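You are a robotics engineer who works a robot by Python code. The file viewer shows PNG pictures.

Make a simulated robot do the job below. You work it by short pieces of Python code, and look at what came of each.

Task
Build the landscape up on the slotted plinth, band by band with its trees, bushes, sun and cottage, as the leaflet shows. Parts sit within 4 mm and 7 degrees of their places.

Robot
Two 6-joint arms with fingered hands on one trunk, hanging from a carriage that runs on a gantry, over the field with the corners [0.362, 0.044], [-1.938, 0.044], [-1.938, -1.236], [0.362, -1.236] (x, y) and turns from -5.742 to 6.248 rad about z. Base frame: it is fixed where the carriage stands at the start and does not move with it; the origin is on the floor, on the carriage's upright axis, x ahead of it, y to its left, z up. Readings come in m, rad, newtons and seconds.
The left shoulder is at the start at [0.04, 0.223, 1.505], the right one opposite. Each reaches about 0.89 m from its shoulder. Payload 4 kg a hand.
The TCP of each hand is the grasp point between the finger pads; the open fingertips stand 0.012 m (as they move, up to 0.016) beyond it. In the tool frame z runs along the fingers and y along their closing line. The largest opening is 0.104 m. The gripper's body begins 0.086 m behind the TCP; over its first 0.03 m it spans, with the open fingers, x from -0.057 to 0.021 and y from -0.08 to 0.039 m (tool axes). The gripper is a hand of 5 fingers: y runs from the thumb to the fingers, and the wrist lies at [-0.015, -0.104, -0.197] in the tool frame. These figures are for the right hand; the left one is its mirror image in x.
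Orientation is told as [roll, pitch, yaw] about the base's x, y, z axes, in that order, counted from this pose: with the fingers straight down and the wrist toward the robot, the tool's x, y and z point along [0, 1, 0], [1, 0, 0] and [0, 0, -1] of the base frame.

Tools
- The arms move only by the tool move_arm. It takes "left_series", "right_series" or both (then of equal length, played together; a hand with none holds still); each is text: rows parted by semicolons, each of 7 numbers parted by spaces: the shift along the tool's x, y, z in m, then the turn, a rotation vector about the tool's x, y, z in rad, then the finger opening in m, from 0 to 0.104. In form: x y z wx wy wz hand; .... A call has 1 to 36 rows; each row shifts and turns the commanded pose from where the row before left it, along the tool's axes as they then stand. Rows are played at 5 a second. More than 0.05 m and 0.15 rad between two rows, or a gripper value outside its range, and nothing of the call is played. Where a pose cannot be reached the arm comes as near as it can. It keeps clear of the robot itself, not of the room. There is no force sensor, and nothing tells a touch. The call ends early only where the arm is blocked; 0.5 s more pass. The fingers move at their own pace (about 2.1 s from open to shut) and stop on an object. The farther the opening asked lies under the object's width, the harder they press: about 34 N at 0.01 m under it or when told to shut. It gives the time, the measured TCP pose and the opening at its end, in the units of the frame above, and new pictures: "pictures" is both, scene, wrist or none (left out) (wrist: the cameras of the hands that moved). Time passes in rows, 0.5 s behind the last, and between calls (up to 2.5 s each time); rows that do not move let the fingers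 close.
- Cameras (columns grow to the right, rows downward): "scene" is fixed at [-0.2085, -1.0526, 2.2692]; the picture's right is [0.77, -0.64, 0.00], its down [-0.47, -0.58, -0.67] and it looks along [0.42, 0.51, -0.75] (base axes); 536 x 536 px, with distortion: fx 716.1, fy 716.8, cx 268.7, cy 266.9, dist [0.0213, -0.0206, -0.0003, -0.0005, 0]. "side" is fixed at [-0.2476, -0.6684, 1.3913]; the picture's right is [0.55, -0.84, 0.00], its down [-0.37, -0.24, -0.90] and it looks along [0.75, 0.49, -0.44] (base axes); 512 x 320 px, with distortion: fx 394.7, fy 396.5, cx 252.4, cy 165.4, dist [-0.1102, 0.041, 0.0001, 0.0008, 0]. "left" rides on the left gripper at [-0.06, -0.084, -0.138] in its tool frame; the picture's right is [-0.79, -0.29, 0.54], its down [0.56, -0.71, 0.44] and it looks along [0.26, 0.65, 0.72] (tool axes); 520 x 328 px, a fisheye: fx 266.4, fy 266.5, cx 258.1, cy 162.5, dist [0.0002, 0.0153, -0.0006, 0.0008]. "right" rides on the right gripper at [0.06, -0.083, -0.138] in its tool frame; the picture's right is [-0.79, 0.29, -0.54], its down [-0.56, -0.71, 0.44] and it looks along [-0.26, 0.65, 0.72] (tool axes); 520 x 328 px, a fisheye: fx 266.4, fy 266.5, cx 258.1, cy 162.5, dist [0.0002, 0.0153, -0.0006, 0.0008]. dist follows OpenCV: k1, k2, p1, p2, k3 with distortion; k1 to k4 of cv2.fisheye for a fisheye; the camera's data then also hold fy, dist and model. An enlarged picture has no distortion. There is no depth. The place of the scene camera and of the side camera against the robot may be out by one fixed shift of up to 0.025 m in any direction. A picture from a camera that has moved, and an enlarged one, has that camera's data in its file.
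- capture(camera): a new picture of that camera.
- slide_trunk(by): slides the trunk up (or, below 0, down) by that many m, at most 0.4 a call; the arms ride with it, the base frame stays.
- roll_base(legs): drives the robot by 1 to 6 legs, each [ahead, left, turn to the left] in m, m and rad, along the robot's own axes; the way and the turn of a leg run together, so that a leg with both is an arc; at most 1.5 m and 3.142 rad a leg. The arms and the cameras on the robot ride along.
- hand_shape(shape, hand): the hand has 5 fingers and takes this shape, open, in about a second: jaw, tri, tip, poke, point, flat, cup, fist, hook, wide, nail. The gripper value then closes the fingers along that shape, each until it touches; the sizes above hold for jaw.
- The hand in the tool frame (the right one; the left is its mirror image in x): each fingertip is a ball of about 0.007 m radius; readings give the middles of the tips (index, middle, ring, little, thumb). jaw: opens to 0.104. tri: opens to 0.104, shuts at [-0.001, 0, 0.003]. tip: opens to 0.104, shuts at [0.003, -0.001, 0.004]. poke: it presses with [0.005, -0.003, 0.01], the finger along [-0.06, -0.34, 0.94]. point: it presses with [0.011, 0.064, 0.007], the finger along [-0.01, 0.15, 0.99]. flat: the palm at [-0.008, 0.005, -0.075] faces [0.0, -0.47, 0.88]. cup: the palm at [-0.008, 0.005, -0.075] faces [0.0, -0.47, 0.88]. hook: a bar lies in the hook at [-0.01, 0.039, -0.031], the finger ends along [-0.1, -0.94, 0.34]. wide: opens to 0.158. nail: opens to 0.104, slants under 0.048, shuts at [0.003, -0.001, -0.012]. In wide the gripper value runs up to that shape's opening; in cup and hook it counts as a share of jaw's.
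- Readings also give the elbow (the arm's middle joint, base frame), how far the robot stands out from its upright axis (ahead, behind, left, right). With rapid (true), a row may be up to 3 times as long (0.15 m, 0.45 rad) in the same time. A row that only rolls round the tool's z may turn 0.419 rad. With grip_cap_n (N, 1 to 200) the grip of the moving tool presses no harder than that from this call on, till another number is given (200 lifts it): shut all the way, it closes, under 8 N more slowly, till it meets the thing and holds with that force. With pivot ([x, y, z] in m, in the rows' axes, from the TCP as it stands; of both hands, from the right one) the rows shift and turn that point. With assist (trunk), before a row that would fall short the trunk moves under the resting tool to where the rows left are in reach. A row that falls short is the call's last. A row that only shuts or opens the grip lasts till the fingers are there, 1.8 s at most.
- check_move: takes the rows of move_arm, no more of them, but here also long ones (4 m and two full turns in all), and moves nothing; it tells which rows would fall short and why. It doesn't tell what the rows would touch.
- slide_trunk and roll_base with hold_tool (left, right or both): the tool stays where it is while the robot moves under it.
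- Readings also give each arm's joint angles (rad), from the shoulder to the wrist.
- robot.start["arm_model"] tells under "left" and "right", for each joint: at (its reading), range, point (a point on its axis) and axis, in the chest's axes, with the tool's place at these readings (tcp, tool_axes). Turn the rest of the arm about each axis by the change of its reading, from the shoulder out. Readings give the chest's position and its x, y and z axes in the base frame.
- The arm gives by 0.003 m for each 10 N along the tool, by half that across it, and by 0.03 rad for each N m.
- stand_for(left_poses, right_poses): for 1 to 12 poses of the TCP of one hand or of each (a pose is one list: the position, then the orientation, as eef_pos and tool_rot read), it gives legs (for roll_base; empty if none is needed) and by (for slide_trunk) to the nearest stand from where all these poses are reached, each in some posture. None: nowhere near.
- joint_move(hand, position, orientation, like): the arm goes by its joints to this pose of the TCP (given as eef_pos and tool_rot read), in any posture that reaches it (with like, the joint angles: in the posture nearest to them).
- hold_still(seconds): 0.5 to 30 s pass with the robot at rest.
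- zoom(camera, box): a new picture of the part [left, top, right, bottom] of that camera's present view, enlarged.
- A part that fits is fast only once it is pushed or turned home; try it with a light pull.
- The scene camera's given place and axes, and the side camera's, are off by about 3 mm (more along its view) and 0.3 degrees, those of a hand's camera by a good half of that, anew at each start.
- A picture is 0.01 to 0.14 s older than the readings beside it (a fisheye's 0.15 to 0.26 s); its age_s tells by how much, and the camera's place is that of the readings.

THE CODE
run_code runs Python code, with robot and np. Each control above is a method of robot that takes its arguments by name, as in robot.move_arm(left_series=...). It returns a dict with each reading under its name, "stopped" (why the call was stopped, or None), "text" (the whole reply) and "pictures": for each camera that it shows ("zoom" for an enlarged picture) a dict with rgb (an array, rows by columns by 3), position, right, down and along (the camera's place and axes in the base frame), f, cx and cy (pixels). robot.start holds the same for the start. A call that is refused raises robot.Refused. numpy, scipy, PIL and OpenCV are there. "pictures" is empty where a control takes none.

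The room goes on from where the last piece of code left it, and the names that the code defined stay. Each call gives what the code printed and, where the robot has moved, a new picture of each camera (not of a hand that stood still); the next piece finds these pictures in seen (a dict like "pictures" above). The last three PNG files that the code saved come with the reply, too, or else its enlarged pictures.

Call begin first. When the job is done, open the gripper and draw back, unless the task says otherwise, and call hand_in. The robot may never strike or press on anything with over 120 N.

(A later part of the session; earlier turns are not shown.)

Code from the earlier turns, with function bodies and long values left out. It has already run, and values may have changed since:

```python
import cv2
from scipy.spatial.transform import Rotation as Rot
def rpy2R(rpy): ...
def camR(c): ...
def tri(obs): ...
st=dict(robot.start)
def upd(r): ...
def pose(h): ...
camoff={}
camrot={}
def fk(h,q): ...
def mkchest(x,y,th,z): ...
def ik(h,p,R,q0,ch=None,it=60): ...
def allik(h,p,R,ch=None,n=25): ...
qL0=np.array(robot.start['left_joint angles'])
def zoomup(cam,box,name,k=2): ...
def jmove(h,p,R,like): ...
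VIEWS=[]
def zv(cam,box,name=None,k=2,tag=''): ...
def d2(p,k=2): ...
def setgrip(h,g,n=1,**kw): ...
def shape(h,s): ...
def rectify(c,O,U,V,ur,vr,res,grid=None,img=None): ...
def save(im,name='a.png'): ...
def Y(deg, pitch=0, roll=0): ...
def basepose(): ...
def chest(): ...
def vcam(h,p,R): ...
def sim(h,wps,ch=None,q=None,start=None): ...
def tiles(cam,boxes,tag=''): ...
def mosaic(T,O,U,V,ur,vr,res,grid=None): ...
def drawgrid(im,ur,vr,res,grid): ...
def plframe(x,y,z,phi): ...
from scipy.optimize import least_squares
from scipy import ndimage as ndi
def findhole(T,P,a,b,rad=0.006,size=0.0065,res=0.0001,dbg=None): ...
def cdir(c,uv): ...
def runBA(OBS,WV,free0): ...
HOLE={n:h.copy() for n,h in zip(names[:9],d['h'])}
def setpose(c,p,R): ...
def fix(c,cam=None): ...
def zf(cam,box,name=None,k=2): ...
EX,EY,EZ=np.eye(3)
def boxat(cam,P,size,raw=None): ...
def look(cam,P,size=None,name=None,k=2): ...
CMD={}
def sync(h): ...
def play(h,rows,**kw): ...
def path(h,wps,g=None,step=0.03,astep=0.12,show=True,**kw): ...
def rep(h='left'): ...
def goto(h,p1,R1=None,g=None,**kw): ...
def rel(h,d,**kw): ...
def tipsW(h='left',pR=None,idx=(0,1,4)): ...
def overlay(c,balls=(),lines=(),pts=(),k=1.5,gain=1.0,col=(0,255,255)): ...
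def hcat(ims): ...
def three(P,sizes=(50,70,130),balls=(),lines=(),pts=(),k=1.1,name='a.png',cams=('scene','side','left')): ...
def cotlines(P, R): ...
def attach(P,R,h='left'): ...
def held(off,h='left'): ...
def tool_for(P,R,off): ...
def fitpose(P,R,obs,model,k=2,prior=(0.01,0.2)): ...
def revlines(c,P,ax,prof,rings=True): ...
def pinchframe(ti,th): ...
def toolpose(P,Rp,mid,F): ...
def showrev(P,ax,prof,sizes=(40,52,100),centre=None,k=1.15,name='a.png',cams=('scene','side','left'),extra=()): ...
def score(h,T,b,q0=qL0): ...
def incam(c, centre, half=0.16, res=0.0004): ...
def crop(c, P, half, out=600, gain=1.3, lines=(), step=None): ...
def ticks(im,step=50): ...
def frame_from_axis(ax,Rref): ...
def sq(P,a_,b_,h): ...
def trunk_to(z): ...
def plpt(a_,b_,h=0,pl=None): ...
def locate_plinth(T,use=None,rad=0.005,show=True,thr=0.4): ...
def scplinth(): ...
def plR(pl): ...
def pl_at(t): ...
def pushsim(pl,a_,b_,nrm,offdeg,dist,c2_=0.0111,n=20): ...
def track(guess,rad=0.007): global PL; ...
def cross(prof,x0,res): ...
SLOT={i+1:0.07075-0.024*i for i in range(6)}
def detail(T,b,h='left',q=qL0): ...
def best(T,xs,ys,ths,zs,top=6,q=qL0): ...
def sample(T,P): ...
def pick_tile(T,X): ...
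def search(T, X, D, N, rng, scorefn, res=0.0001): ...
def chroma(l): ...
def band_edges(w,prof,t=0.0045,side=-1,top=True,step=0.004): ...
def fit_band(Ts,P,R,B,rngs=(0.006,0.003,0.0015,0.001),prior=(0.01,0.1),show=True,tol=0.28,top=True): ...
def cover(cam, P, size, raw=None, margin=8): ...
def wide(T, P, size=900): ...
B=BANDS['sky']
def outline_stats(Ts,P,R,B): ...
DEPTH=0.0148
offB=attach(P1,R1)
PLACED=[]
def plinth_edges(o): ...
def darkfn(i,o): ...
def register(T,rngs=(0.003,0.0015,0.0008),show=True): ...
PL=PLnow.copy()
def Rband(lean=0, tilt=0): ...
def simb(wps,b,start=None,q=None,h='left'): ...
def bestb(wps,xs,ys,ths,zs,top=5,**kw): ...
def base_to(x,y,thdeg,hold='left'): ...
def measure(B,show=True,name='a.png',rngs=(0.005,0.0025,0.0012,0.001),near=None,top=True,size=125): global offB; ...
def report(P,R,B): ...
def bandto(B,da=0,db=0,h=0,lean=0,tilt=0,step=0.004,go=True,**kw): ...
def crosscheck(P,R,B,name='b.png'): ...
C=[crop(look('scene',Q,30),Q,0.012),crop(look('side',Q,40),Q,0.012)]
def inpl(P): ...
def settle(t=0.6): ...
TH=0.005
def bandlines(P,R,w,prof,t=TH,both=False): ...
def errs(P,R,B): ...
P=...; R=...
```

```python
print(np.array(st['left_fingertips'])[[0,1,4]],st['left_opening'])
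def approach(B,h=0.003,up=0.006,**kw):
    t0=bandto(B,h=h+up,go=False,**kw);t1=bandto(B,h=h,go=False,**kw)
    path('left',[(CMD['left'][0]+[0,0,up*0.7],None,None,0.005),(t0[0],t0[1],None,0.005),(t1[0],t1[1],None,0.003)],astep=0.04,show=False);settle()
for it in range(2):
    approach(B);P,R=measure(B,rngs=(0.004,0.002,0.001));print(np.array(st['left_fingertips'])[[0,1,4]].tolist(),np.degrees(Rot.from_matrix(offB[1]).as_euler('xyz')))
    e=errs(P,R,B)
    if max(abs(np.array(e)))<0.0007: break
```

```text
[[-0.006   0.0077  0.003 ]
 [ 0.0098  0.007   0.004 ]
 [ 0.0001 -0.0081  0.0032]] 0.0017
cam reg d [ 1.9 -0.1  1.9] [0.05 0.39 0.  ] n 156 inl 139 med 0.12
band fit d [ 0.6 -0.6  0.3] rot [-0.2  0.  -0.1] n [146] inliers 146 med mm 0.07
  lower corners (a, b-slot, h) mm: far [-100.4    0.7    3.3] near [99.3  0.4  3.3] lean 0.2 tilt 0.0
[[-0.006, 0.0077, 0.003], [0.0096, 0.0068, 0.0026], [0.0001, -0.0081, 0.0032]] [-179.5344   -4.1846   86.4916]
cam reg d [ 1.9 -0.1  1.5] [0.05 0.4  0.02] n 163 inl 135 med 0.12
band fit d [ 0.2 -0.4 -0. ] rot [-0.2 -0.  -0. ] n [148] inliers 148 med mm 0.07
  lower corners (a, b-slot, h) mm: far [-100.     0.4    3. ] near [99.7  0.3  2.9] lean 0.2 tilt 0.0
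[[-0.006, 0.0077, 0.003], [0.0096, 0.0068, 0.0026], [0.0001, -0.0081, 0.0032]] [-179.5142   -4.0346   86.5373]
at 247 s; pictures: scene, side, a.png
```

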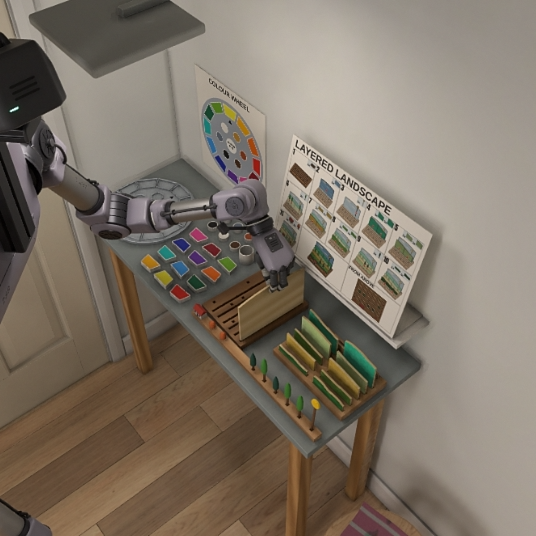

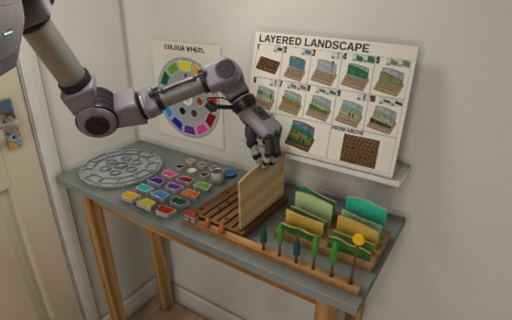

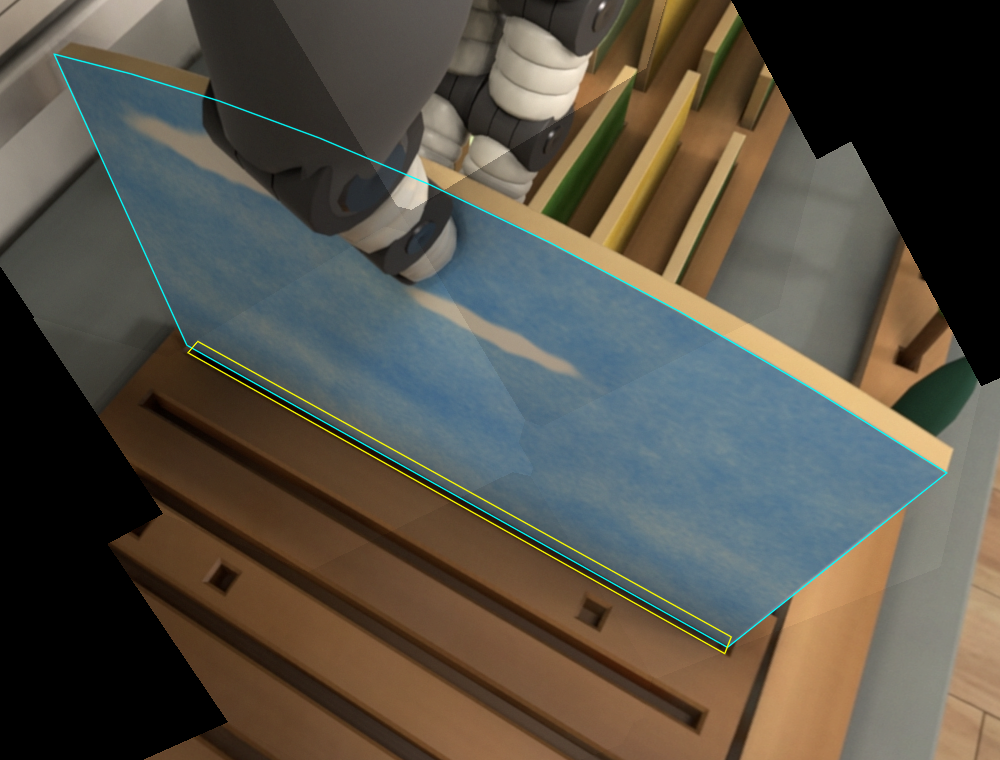

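```python
_be=band_edges
def fit_band(Ts,P,R,B,rngs=(0.006,0.003,0.0015,0.001),prior=(0.01,0.1),show=True,tol=0.28,top=True,zmin=None):
    X,D,N=band_edges(B['w'],B['prof'],top=top);P0,R0_=P.copy(),R.copy()
    zmin=PL[2]+0.0005 if zmin is None else zmin
    k=(P+X@R.T)[:,2]>zmin;X,D,N=X[k],D[k],N[k]
    gy,gz=np.meshgrid(np.linspace(-0.4,0.4,12)*B['w'],np.linspace(0.15,0.85,6)*(DEPTH+min(B['prof'])/1000));inn=np.c_[np.full(gy.size,-TH/2),gy.ravel(),gz.ravel()]
    for rng in rngs:
        obs=[]
        for T in Ts:
            ch=chroma(sample(T,P+inn@R.T));ch=ch[np.isfinite(ch[:,0])];ch=ch[np.linalg.norm(ch-B['ch'],axis=1)<0.45]
            if len(ch)<4: print('no paint seen in',T[0]['cam']);continue
            ref=np.median(ch,0);B['ref']=ref
            def fn(i,o):
                di=np.linalg.norm(chroma(i)-ref,axis=-1);g=np.sqrt(((chroma(i)-chroma(o))**2).sum(-1)+0.25*(i.mean(-1)-o.mean(-1))**2)
                return g*np.clip((tol*1.6-di)/(tol*0.6),0,1)
            Q,sc_=search(T,P+X@R.T,D@R.T,N@R.T,rng,fn);k=sc_>0.12
            v=Q[k]-T[0]['position'];obs.append((T[0]['position'],v/np.linalg.norm(v,axis=1)[:,None],k,Q))
        def res(x):
            Rn=Rot.from_rotvec(x[3:]).as_matrix()@R0_;r=[]
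            for o,v,k,Q in obs:
                m=np.cross(v,D[k]@Rn.T);m/=np.linalg.norm(m,axis=1)[:,None];r.append(((P0+x[:3]+X[k]@Rn.T-o)*m).sum(1)/0.0003)
            return np.concatenate(r+[x[:3]/prior[0],x[3:]/prior[1]])
        x0=np.r_[P-P0,Rot.from_matrix(R@R0_.T).as_rotvec()]
        s=least_squares(res,x0,x_scale=[0.001]*3+[0.01]*3,loss='cauchy',f_scale=max(1,rng/0.0012));P=P0+s.x[:3];R=Rot.from_rotvec(s.x[3:]).as_matrix()@R0_
    f=s.fun[:-6]
    if show: print('band fit d',np.round(s.x[:3]*1000,1),'rot',np.round(np.degrees(s.x[3:]),1),'n',[int(o[2].sum()) for o in obs],'of',len(X),'inl',int((abs(f)<1.5).sum()),'med',round(float(np.median(abs(f))*0.3),2))
    B['last']=[o[3][o[2]] for o in obs]
    return P,R
bandto(B,h=-0.006,step=0.002);settle();rep()
P,R=measure(B,rngs=(0.005,0.002,0.001));crosscheck(P,R,B)
```

```text
left at [ 0.4914 -0.2172  0.953 ] meas-cmd [-3.1 -0.1  4.6] [-0.15 -0.23 -0.52] open 0.0018
cam reg d [0.8 3.7 2.3] [-0.69 -0.02 -0.03] n 168 inl 132 med 0.18
band fit d [1.4 0.6 2.3] rot [-0.5 -1.4 -0.3] n [96] of 111 inl 95 med 0.06
  lower corners (a, b-slot, h) mm: far [-101.2   -0.1   -1.2] near [98.5 -1.1 -6.1] lean 0.5 tilt 1.4
at 249 s; pictures: scene, left, side, a.png, b.png
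```

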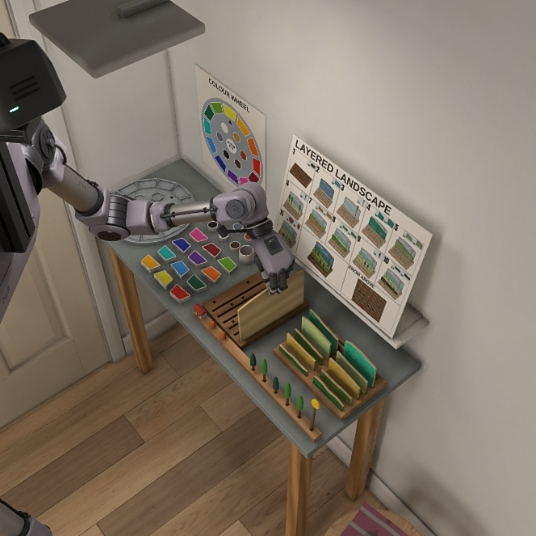

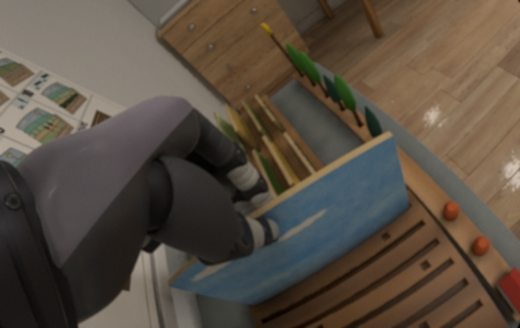

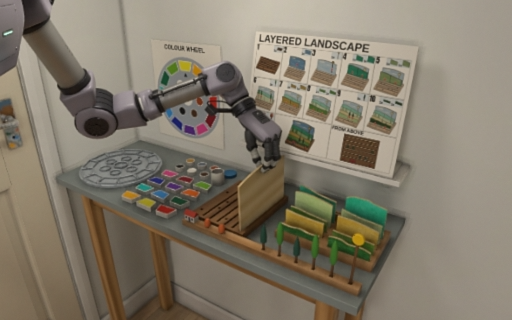

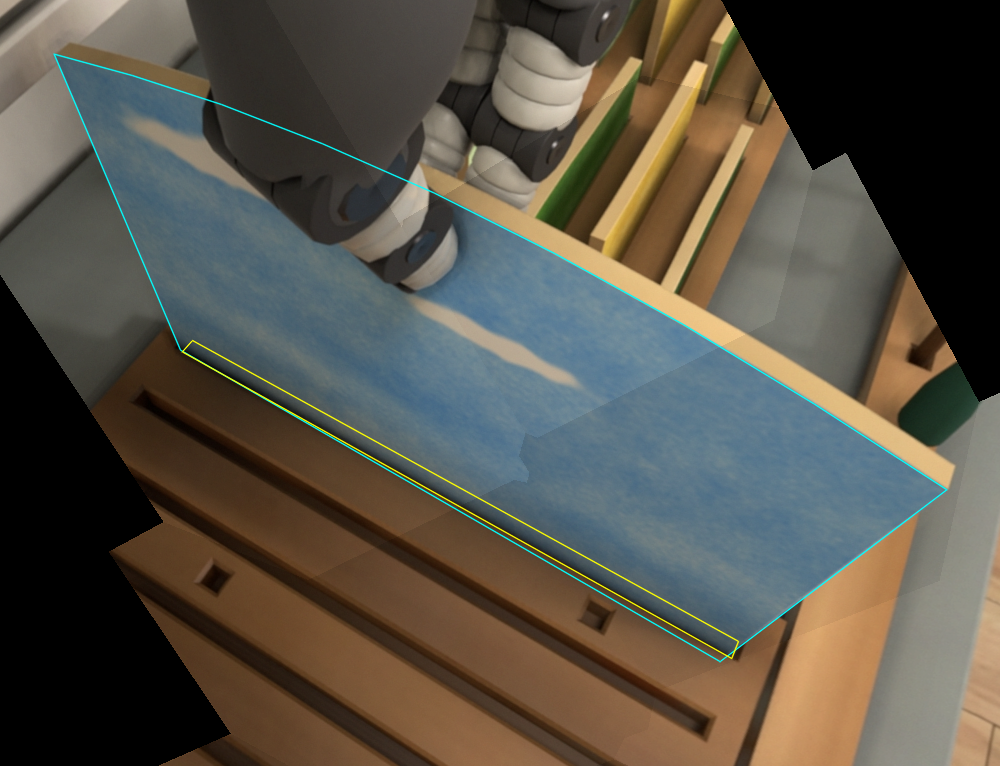

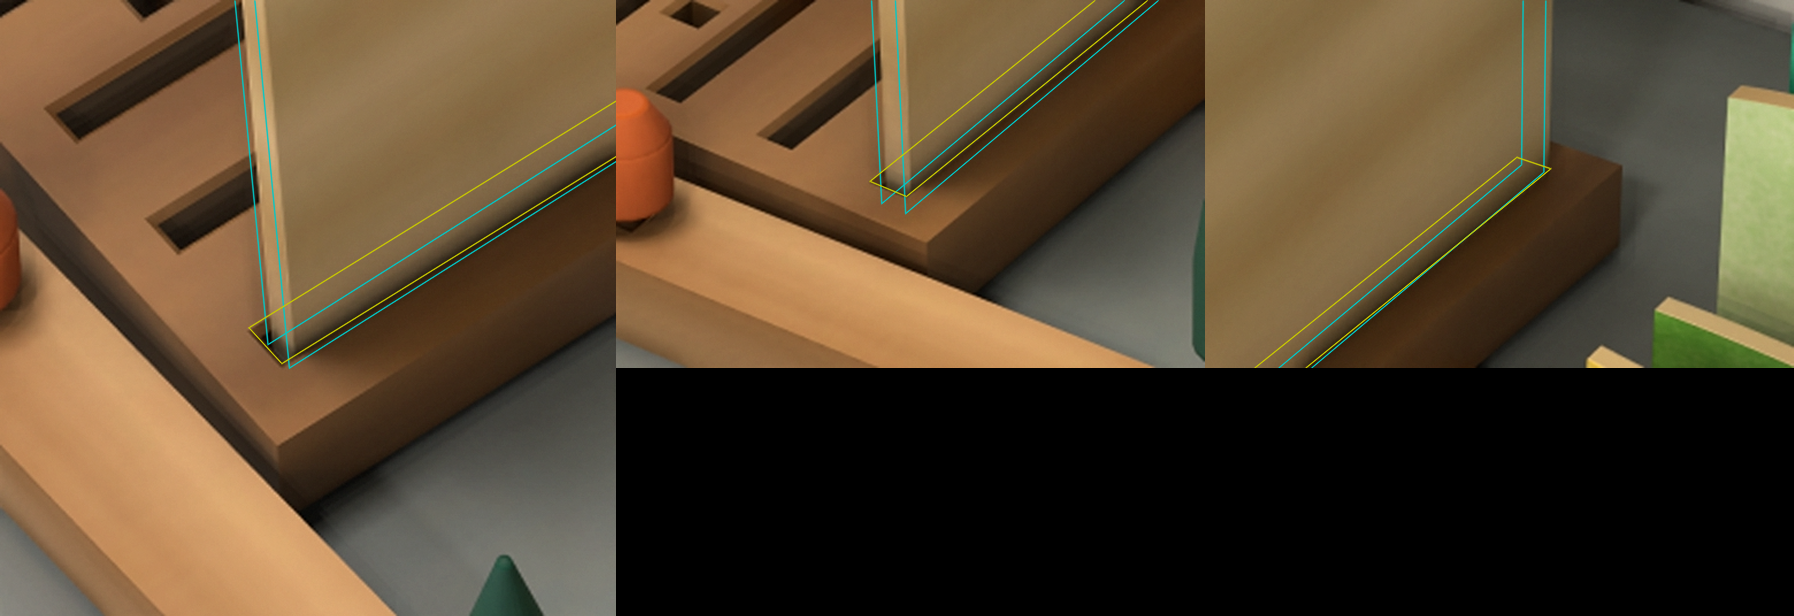

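```python
O_,A_,B_=plframe(*PL)
p=CMD['left'][0]
path('left',[(p+A_*0.001+[0,0,0.002],None,None,0.001),(p+A_*0.002+[0,0,0.002],None,None,0.001),(p+A_*0.0015+[0,0,-0.001],None,None,0.001)]);settle()
P,R=measure(B,rngs=(0.005,0.002,0.001));crosscheck(P,R,B)
```

```text
left at [ 0.4921 -0.217   0.9516] meas-cmd [-0.9  0.1  4.2] [-0.04 -0.3  -0.4 ] open 0.0005
cam reg d [0.1 2.8 1.1] [-0.71  0.09 -0.03] n 169 inl 129 med 0.16
band fit d [-0.   0.  -0.6] rot [0.3 0.4 0. ] n [95] of 111 inl 94 med 0.06
  lower corners (a, b-slot, h) mm: far [-99.6  -0.2  -3.5] near [100.   -1.1  -7.1] lean 0.2 tilt 1.0
at 252 s; pictures: scene, side, a.png, b.png
```

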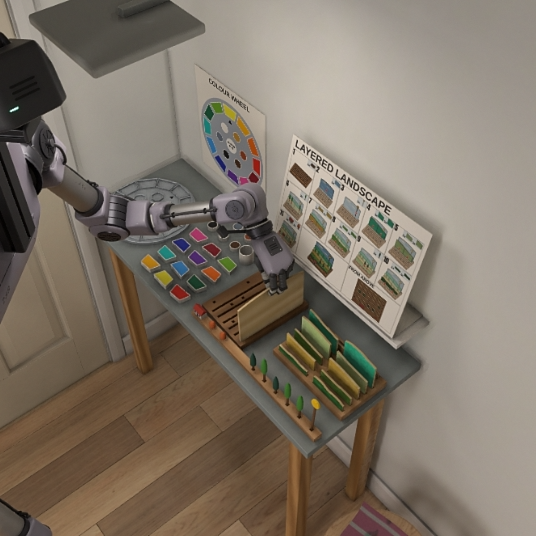

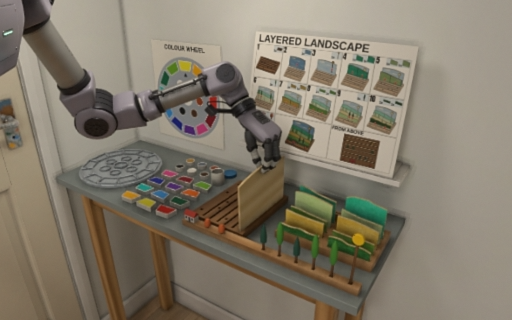

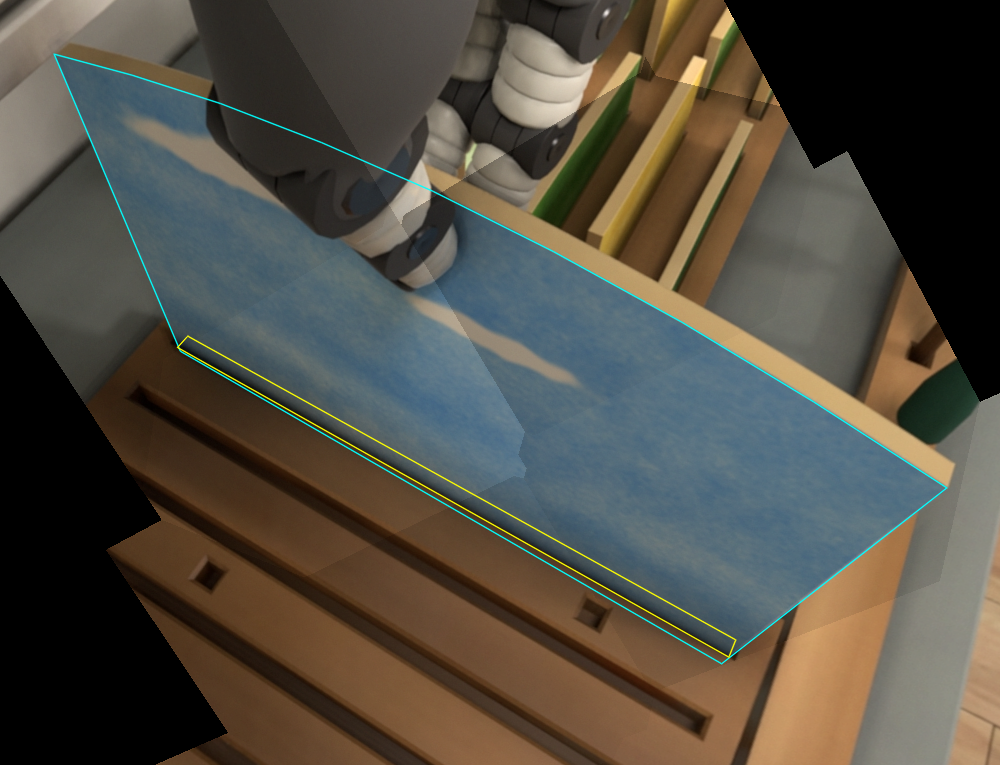

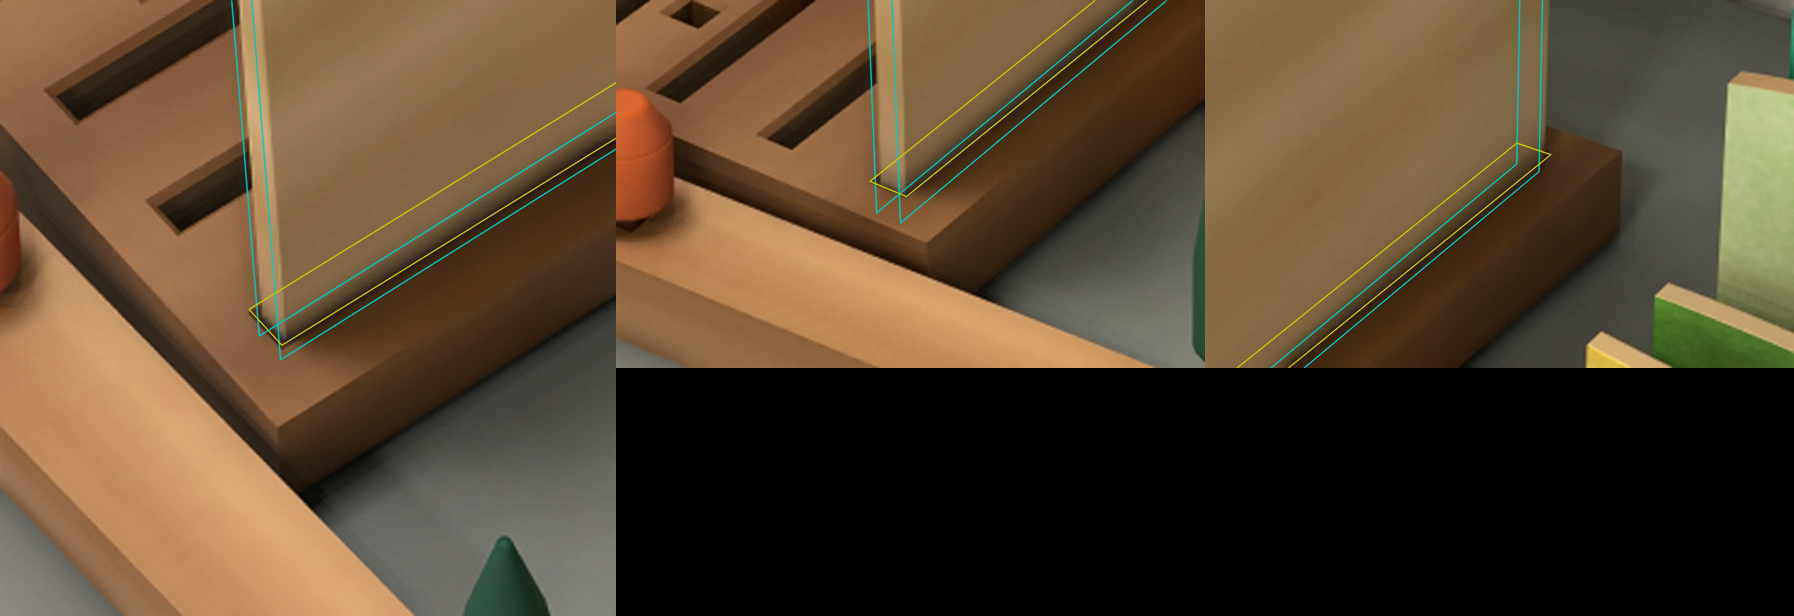

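```python
bandto(B,db=-0.0006,h=-0.0095,step=0.0015);settle();rep()
bandto(B,db=-0.0006,h=-0.0135,step=0.0015);settle();rep()
P,R=measure(B,rngs=(0.005,0.002,0.001),show=False)
setgrip('left',0.014,n=2)
rel('left',[0,0,0.025],step=0.005);settle()
def seated(B,show=True):
    global offB
    offB=attach(plpt(B['a'],SLOT[B['slot']],-DEPTH),Rband());return measure(B,rngs=(0.006,0.003,0.0015,0.001),show=show)
P,R=seated(B);crosscheck(P,R,B)
```

```text
left at [ 0.4943 -0.2184  0.9469] meas-cmd [-1.2 -0.8  3.8] [-0.01 -0.25  0.02] open 0.0006
left at [ 0.4943 -0.2179  0.9442] meas-cmd [-1.2 -0.3  5.1] [-0.25 -0.34 -0.14] open 0.0016
cam reg d [-0.4  3.9  0.7] [-0.86  0.02 -0.05] n 178 inl 148 med 0.15
band fit d [0.3 0.  2.3] rot [ 0.   0.1 -0.3] n [93] of 107 inl 92 med 0.05
  lower corners (a, b-slot, h) mm: far [-100.1   -0.2  -11.4] near [ 99.6  -1.1 -10.9] lean 0.0 tilt -0.1
left at [ 0.4942 -0.2184  0.9685] meas-cmd [-1.3 -0.8  4.4] [-0.12 -0.18 -0.21] open 0.0148
cam reg d [2.6 0.4 1. ] [-0.04  0.52 -0.15] n 168 inl 130 med 0.18
band fit d [0.3 0.6 2.6] rot [ 0.1  0.6 -0.3] n [87] of 105 inl 86 med 0.05
  lower corners (a, b-slot, h) mm: far [-100.1   -0.1  -13.3] near [ 99.6  -1.1 -11. ] lean -0.1 tilt -0.6
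at 258 s; pictures: scene, left, side, a.png, b.png
```

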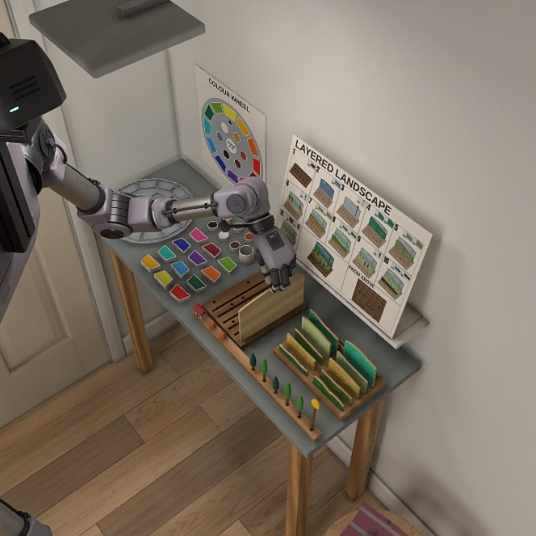

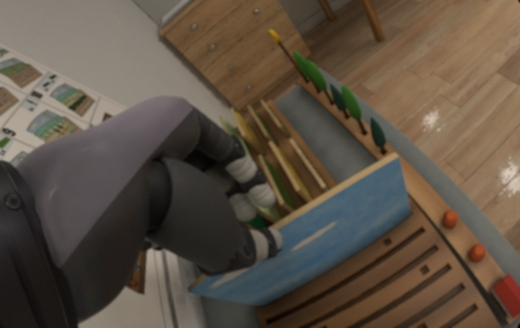

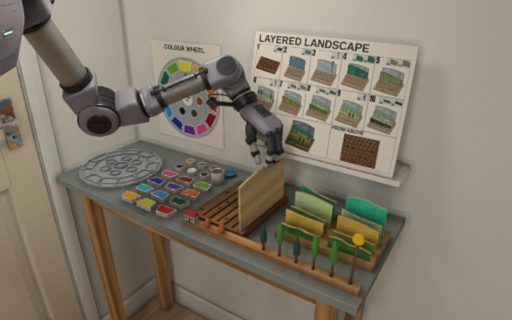

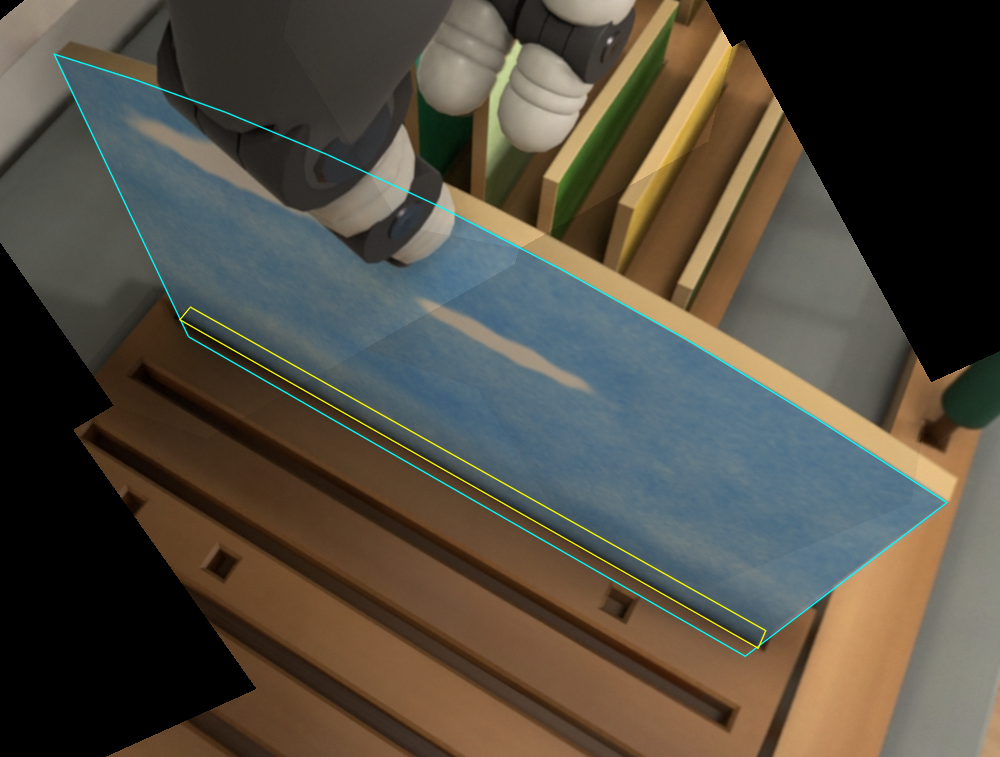

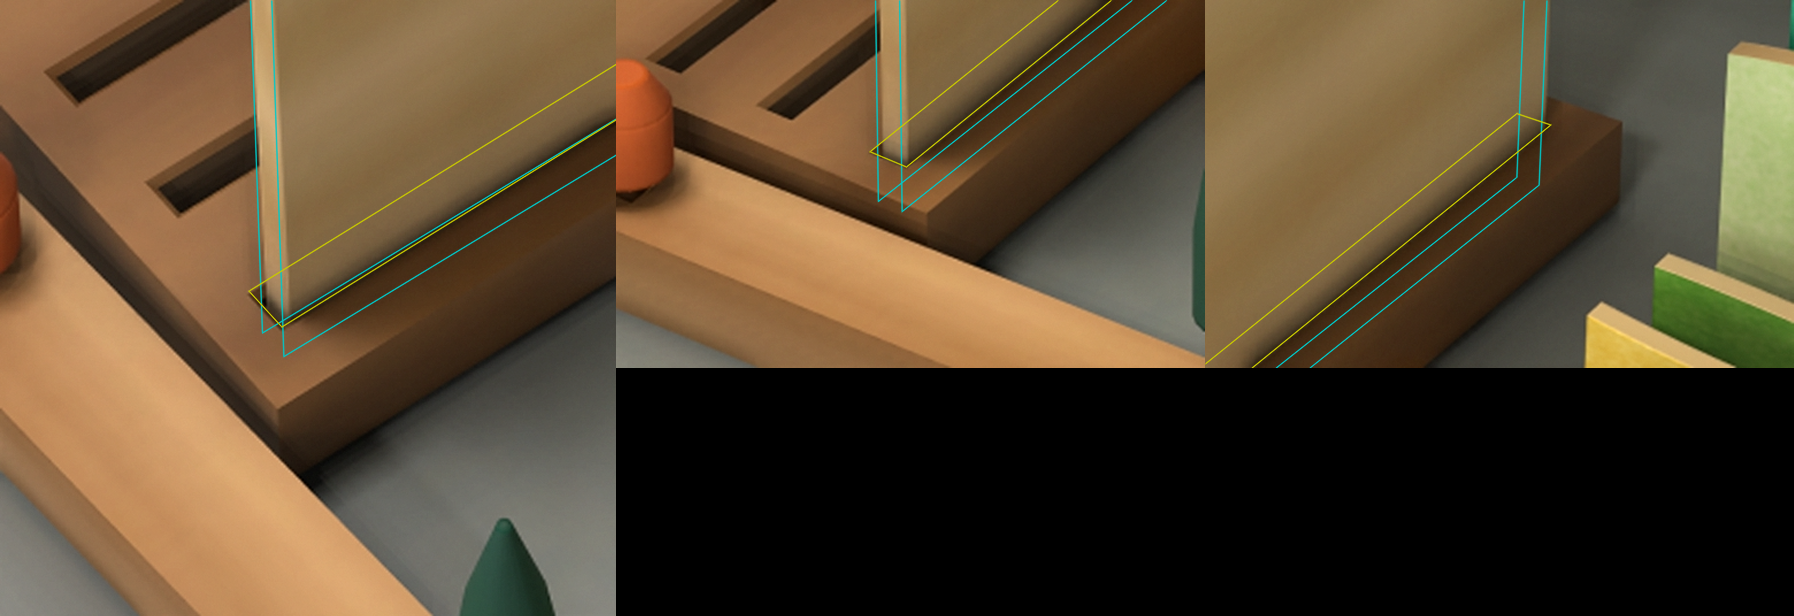

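```python
path('left',[(CMD['left'][0]+[0,0,0.015],None),([0.50,-0.10,0.99],Y(-80))]);settle()
Qn=plpt(0.0998,SLOT[1],0.1165);Qf=plpt(-0.0998,SLOT[1],0.1165)
C=[crop(look('scene',Qn,30),Qn,0.012,450),crop(look('side',Qn,40),Qn,0.012,450),crop(look('scene',Qf,30),Qf,0.012,450),crop(look('side',Qf,40),Qf,0.012,450)]
Ls=bandlines(plpt(0,SLOT[1],-DEPTH),Rband(),B['w'],B['prof'],both=True)
save(hcat([overlay(c,lines=Ls,k=1,gain=1.3) for c in C]))
T=cover('left',np.array([plpt(a_,b_) for a_ in(-0.11,0.11) for b_ in(-0.085,0.085)]),110)
Tn,q_=register(T);O_,A_,B_=plframe(*PL)
save(np.clip(mosaic(Tn,O_,A_,-B_,(-0.115,0.115),(-0.09,0.09),0.0002)*1.6,0,255).astype(np.uint8),'b.png')
```

```text
left at [ 0.4998 -0.1016  0.9955] meas-cmd [-0.2 -1.6  5.5] [ 0.2  -0.14 -0.27] open 0.0148
cam reg d [ 0.3  0.2 -0.4] [-0.15  0.09  0.06] n 237 inl 227 med 0.07
at 260 s; pictures: scene, left, side, a.png, b.png
```

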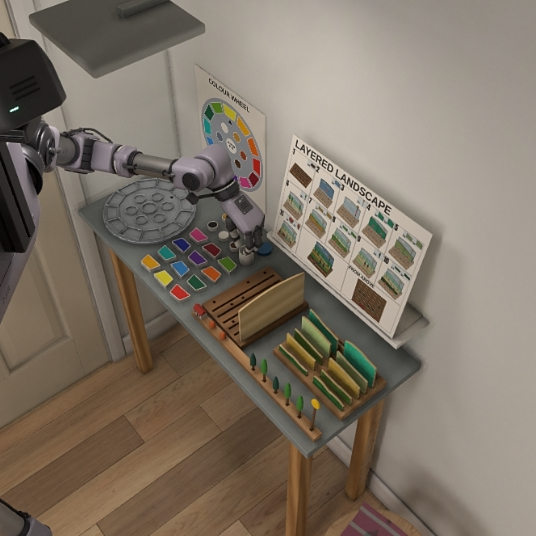

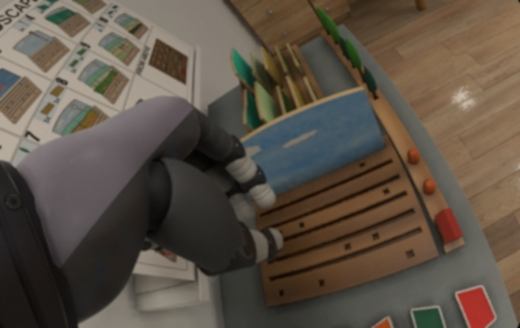

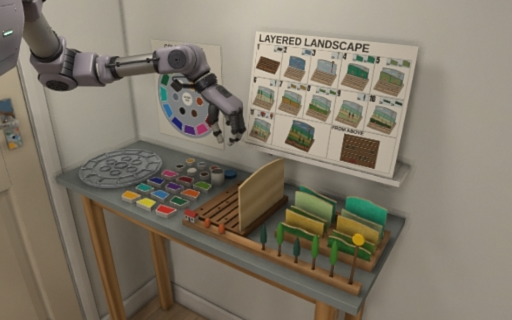

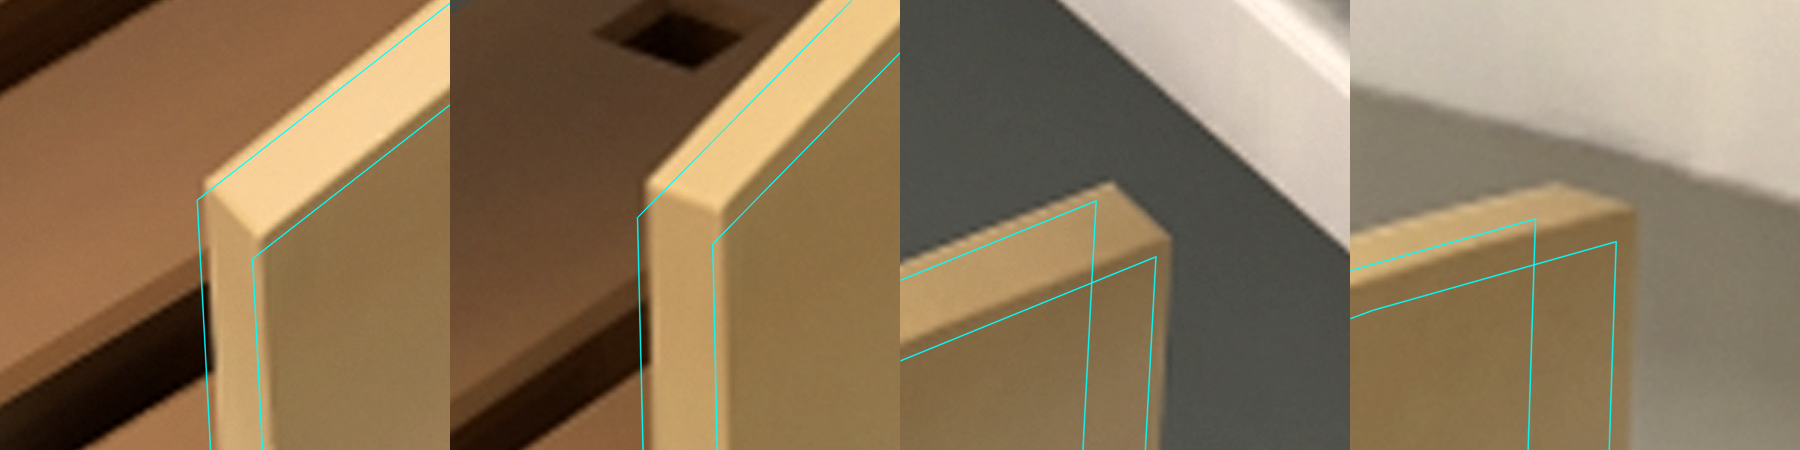

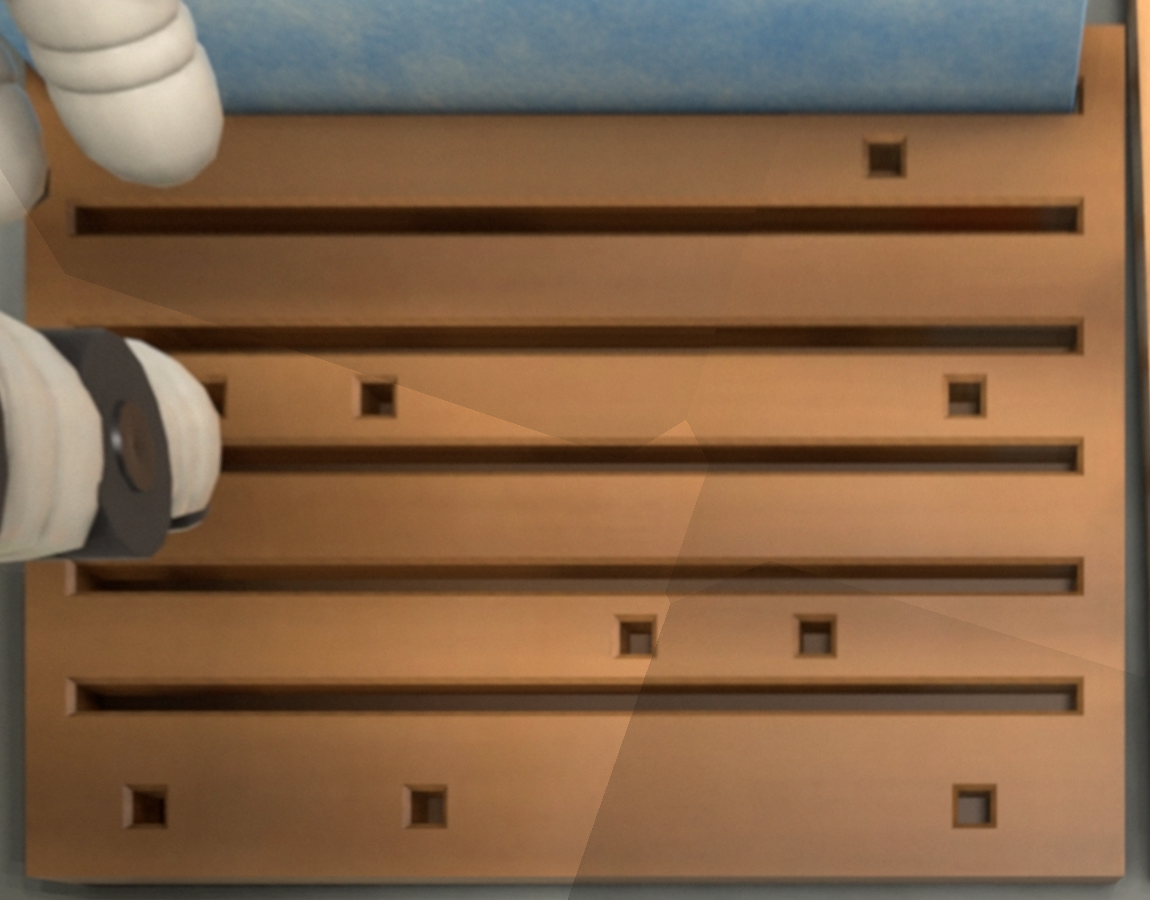

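```python
o=inpl(Tn[0]['position']);print('cam',o)
im=mosaic(Tn,O_,A_,-B_,(-0.002,0.002),(-0.06,0.06),0.00005).astype(float).mean(1)
for k in(3,4,5,6):
    j0=int((-SLOT[k]+0.06)/0.00005);seg=im[j0-90:j0+90];g=np.gradient(ndi.gaussian_filter1d(seg[:,2],2));jj=np.argmax(g[40:135])+40
    bb=SLOT[k]*1000-(jj-90)*0.05;wall=SLOT[k]*1000+2.75;print(k,'floor edge seen at',round(bb,2),'depth',round((wall-bb)/(bb-o[1])*o[2],1))
def plinth_edges(o):
    O_,A_,B_=plframe(*PL);X=[];D=[];N=[];K=[]
    def add(c,d,n,hw):
        x=c+n*hw-[0,0,0.0015];v=o-x
        if (v@n)/v[2]>0.70: x=c+n*(hw+0.00105)
        X.append(x);D.append(d);N.append(n);K.append(0)
    for k,b_ in SLOT.items():
        for a_ in np.arange(-0.096,0.0961,0.008):
            if any(kk==k and abs(a_-aa)<ww/2+0.002 for kk,aa,ww in PLACED): continue
            for sg in(1,-1): add(plpt(a_,b_),A_,B_*sg,0.00275)
        for sg in(1,-1):
            if any(kk==k and abs(sg*0.1-aa)<ww/2+0.002 for kk,aa,ww in PLACED): continue
            for db in(-0.0012,0,0.0012): add(plpt(0,b_+db),B_,A_*sg,0.1003)
    for h in HOLE.values():
        for n,d in((A_,B_),(-A_,B_),(B_,A_),(-B_,A_)):
            for e in(-0.0015,0,0.0015): add(plpt(*h)+d*e,d,n,0.00325)
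    for a_ in np.arange(-0.104,0.1041,0.006): X.append(plpt(a_,-0.0849));D.append(A_);N.append(B_);K.append(1)
    for b_ in np.arange(-0.08,0.0801,0.006):
        for sg in(1,-1): X.append(plpt(sg*0.1099,b_));D.append(B_);N.append(-A_*sg);K.append(1)
    return np.array(X),np.array(D),np.array(N),np.array(K)
def rimfn(i,o):
    co=chroma(o);g=o[...,0]-i[...,0]
    return np.clip(g,0,None)*((co[...,0]>0.2)&(co[...,0]<0.75)&(co[...,1]>0.15)&(co[...,1]<0.8))*(chroma(i)[...,0]>-0.12)
def register(T,rngs=(0.003,0.0015,0.0008),show=True,thr=0.5,sig=0.0009):
    p0,R0_=np.array(T[0]['position']),camR(T[0]);p,R=p0,R0_;X,D,N,K=plinth_edges(p0)
    for rng in rngs:
        for c in T:
            if 'lg' not in c: c['lg']=np.log(cv2.GaussianBlur(c['rgb'].astype(np.float32),(0,0),0.8)+6)
        Tn=[setpose(c,p,R) for c in T];Q=X.copy();sc_=np.zeros(len(X))
        for kk,fn in((0,darkfn),(1,rimfn)): m=K==kk;Q[m],sc_[m]=search(Tn,X[m],D[m],N[m],rng,fn)
        k=sc_>np.where(K==0,thr,0.3);v=(Q[k]-p)@R;v/=np.linalg.norm(v,axis=1)[:,None]
        fs=max(0.00025,rng/3)
        def res(x):
            Rn=Rot.from_rotvec(x[3:]).as_matrix()@R0_;m=np.cross(v@Rn.T,D[k]);m/=np.linalg.norm(m,axis=1)[:,None];e=((X[k]-p0-x[:3])*m).sum(1)
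            return np.r_[np.sign(e)*fs*np.sqrt(np.log1p((e/fs)**2))/sig,x[:3]/0.0009,x[3:]/0.002],e
        s=least_squares(lambda x:res(x)[0],np.r_[p-p0,Rot.from_matrix(R@R0_.T).as_rotvec()],x_scale=[0.001]*3+[0.003]*3)
        p=p0+s.x[:3];R=Rot.from_rotvec(s.x[3:]).as_matrix()@R0_
    f=res(s.x)[1]*1000
    if show: print('cam reg d',np.round(s.x[:3]*1000,1),np.round(np.degrees(s.x[3:]),2),'n',int(k.sum()),'inl',int((abs(f)<0.3).sum()),'med',round(float(np.median(abs(f))),2))
    return [setpose(c,p,R) for c in T],Q[k]
PLACED=[(1,0,0.2)]
PL=locate_plinth(scplinth(),use=['bushL','cot','bushR','fir1','fir2','pop3'])
Tt=[fix(VIEWS[c['id']]) for c in B['T']]
for sig in(0.0004,0.0009):
  for TT in(Tt,T):
    Tn,q_=register(TT,sig=sig);P,R=fit_band([Tn],plpt(0,SLOT[1],-0.012),Rband(),B,rngs=(0.004,0.002,0.001));report(P,R,B)
```

```text
cam [  76.17 -114.3   314.23]
3 floor edge seen at 20.55 depth 11.5
4 floor edge seen at -2.6 depth 11.5
5 floor edge seen at -25.75 depth 11.5
6 floor edge seen at -48.9 depth 11.5
plinth [ 0.4974 -0.1456] phi -1.99 ['cot', 'bushR', 'fir1', 'fir2', 'pop3'] res 0.14
cam reg d [ 0.   0.2 -0.2] [ 0.   -0.01 -0.07] n 57 inl 54 med 0.08
band fit d [ 0.6  0.7 -1. ] rot [ 0.2  0.1 -0.2] n [89] of 107 inl 88 med 0.06
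  lower corners (a, b-slot, h) mm: far [-100.4   -0.4  -13.2] near [ 99.3  -1.1 -12.8] lean -0.2 tilt -0.1
cam reg d [ 0.  -0.3 -0.4] [-0.05  0.05  0.09] n 66 inl 64 med 0.08
band fit d [  0.6   2.5 -10.7] rot [ 4.8 -0.7 -0.4] n [31] of 107 inl 30 med 0.03
  lower corners (a, b-slot, h) mm: far [-100.3   -1.9  -21.8] near [ 99.3  -3.2 -23.5] lean -4.8 tilt 0.5
cam reg d [ 0.1  0.1 -0.1] [ 0.   -0.01 -0.03] n 57 inl 52 med 0.12
band fit d [ 0.6  0.7 -0.9] rot [ 0.2  0.1 -0.2] n [89] of 107 inl 88 med 0.06
  lower corners (a, b-slot, h) mm: far [-100.5   -0.4  -13.1] near [ 99.2  -1.  -12.7] lean -0.2 tilt -0.1
cam reg d [-0.  -0.2 -0.2] [-0.02  0.02  0.03] n 66 inl 59 med 0.1
band fit d [  0.5   3.  -10.6] rot [ 5.  -0.6 -0.5] n [32] of 107 inl 30 med 0.03
  lower corners (a, b-slot, h) mm: far [-100.2   -2.1  -21.9] near [ 99.5  -3.9 -23.4] lean -5.0 tilt 0.4
at 260 s; pictures: 639_zoom.png, 640_zoom.png
```

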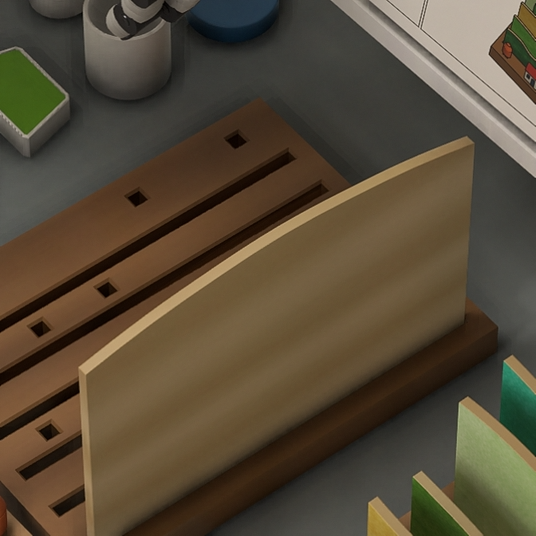

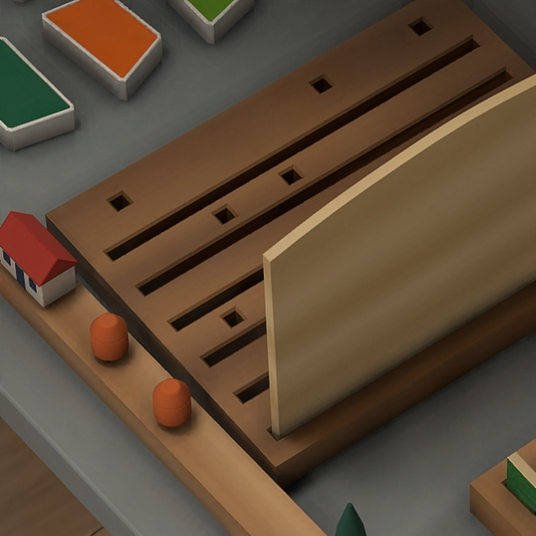

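```python
register.__defaults__=((0.003,0.0015,0.0008),True,0.4,0.0009)
def resync(h='left',n=1):
    raw=robot.capture(camera=h)['pictures'][h];Rc=camR(raw)@camrot[h].T;pc=np.array(raw['position'])-Rc@camoff[h];p,R=pose(h)
    CMD[h]=((p+pc)/2,R@Rot.from_rotvec(Rot.from_matrix(R.T@Rc).as_rotvec()/2).as_matrix())
# mean mount of the left camera from all stored views
Ms=[];Os=[];seenpos=set()
for z in VIEWS:
    if z['cam']=='left' and tuple(z['position']) not in seenpos:
        seenpos.add(tuple(z['position']));R_=rpy2R(z['st']['left_tool_rot']);Ms.append(R_.T@camR(z));Os.append(R_.T@(z['position']-np.array(z['st']['left_eef_pos'])))
camrot['left']=Rot.from_matrix(np.array(Ms)).mean().as_matrix();camoff['left']=np.mean(Os,0);print(len(Os),camoff['left'],np.std(Os,0),np.degrees(np.std((Rot.from_matrix(np.array(Ms))*Rot.from_matrix(camrot['left']).inv()).as_rotvec(),0)))
resync()
HH={}
for n,y in dict(bushA=-0.1315,bushB=-0.1763,firA=-0.2965,popA=-0.3385,firB=-0.3805,popB=-0.4225,popC=-0.4645,sun=-0.5065).items(): HH[n]=np.array([0.3695,y,0.8168])
Ps=HH['sun']+[0,0,0.11]
C=[crop(look('scene',Ps,36),Ps,0.02),crop(look('side',Ps,50),Ps,0.02),crop(look('side',HH['sun'],50),HH['sun'],0.02)]
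save(hcat([overlay(c,lines=[sq(HH['sun'],EX,EY,0.0043)],k=1,gain=1.2) for c in C]))
TSN=[([0.37,-0.507,0.98],Y(0)),([0.37,-0.507,0.93],Y(0)),([0.37,-0.507,0.93],Y(-90)),([0.37,-0.507,0.97],Y(-90)),([0.37,-0.507,0.97],Y(20,0,-22)),([0.37,-0.507,0.90],Y(20,0,-22)),([0.37,-0.45,1.02],Y(20,0,-22))]
b=bestb(TSN[1:],[-0.3,-0.25,-0.2,-0.15],[-0.6,-0.5,-0.4,-0.3],[-60,-45,-30],[1.41,1.47],start=TSN[0],q=qL0)
```

```text
48 [-0.0598 -0.0835 -0.139 ] [0.0008 0.001  0.0009] [0.0838 0.0743 0.084 ]
1.02 [0.102 0.567 0.    0.166] (-0.25, -0.3, -60, 1.47)
0.97 [0.097 0.542 0.    0.278] (-0.3, -0.3, -60, 1.41)
0.95 [0.095 0.48  0.    0.19 ] (-0.25, -0.3, -60, 1.41)
0.95 [0.101 0.536 0.    0.134] (-0.3, -0.4, -45, 1.41)
0.94 [0.094 0.584 0.    0.182] (-0.25, -0.6, -30, 1.47)
at 260 s; pictures: a.png
```

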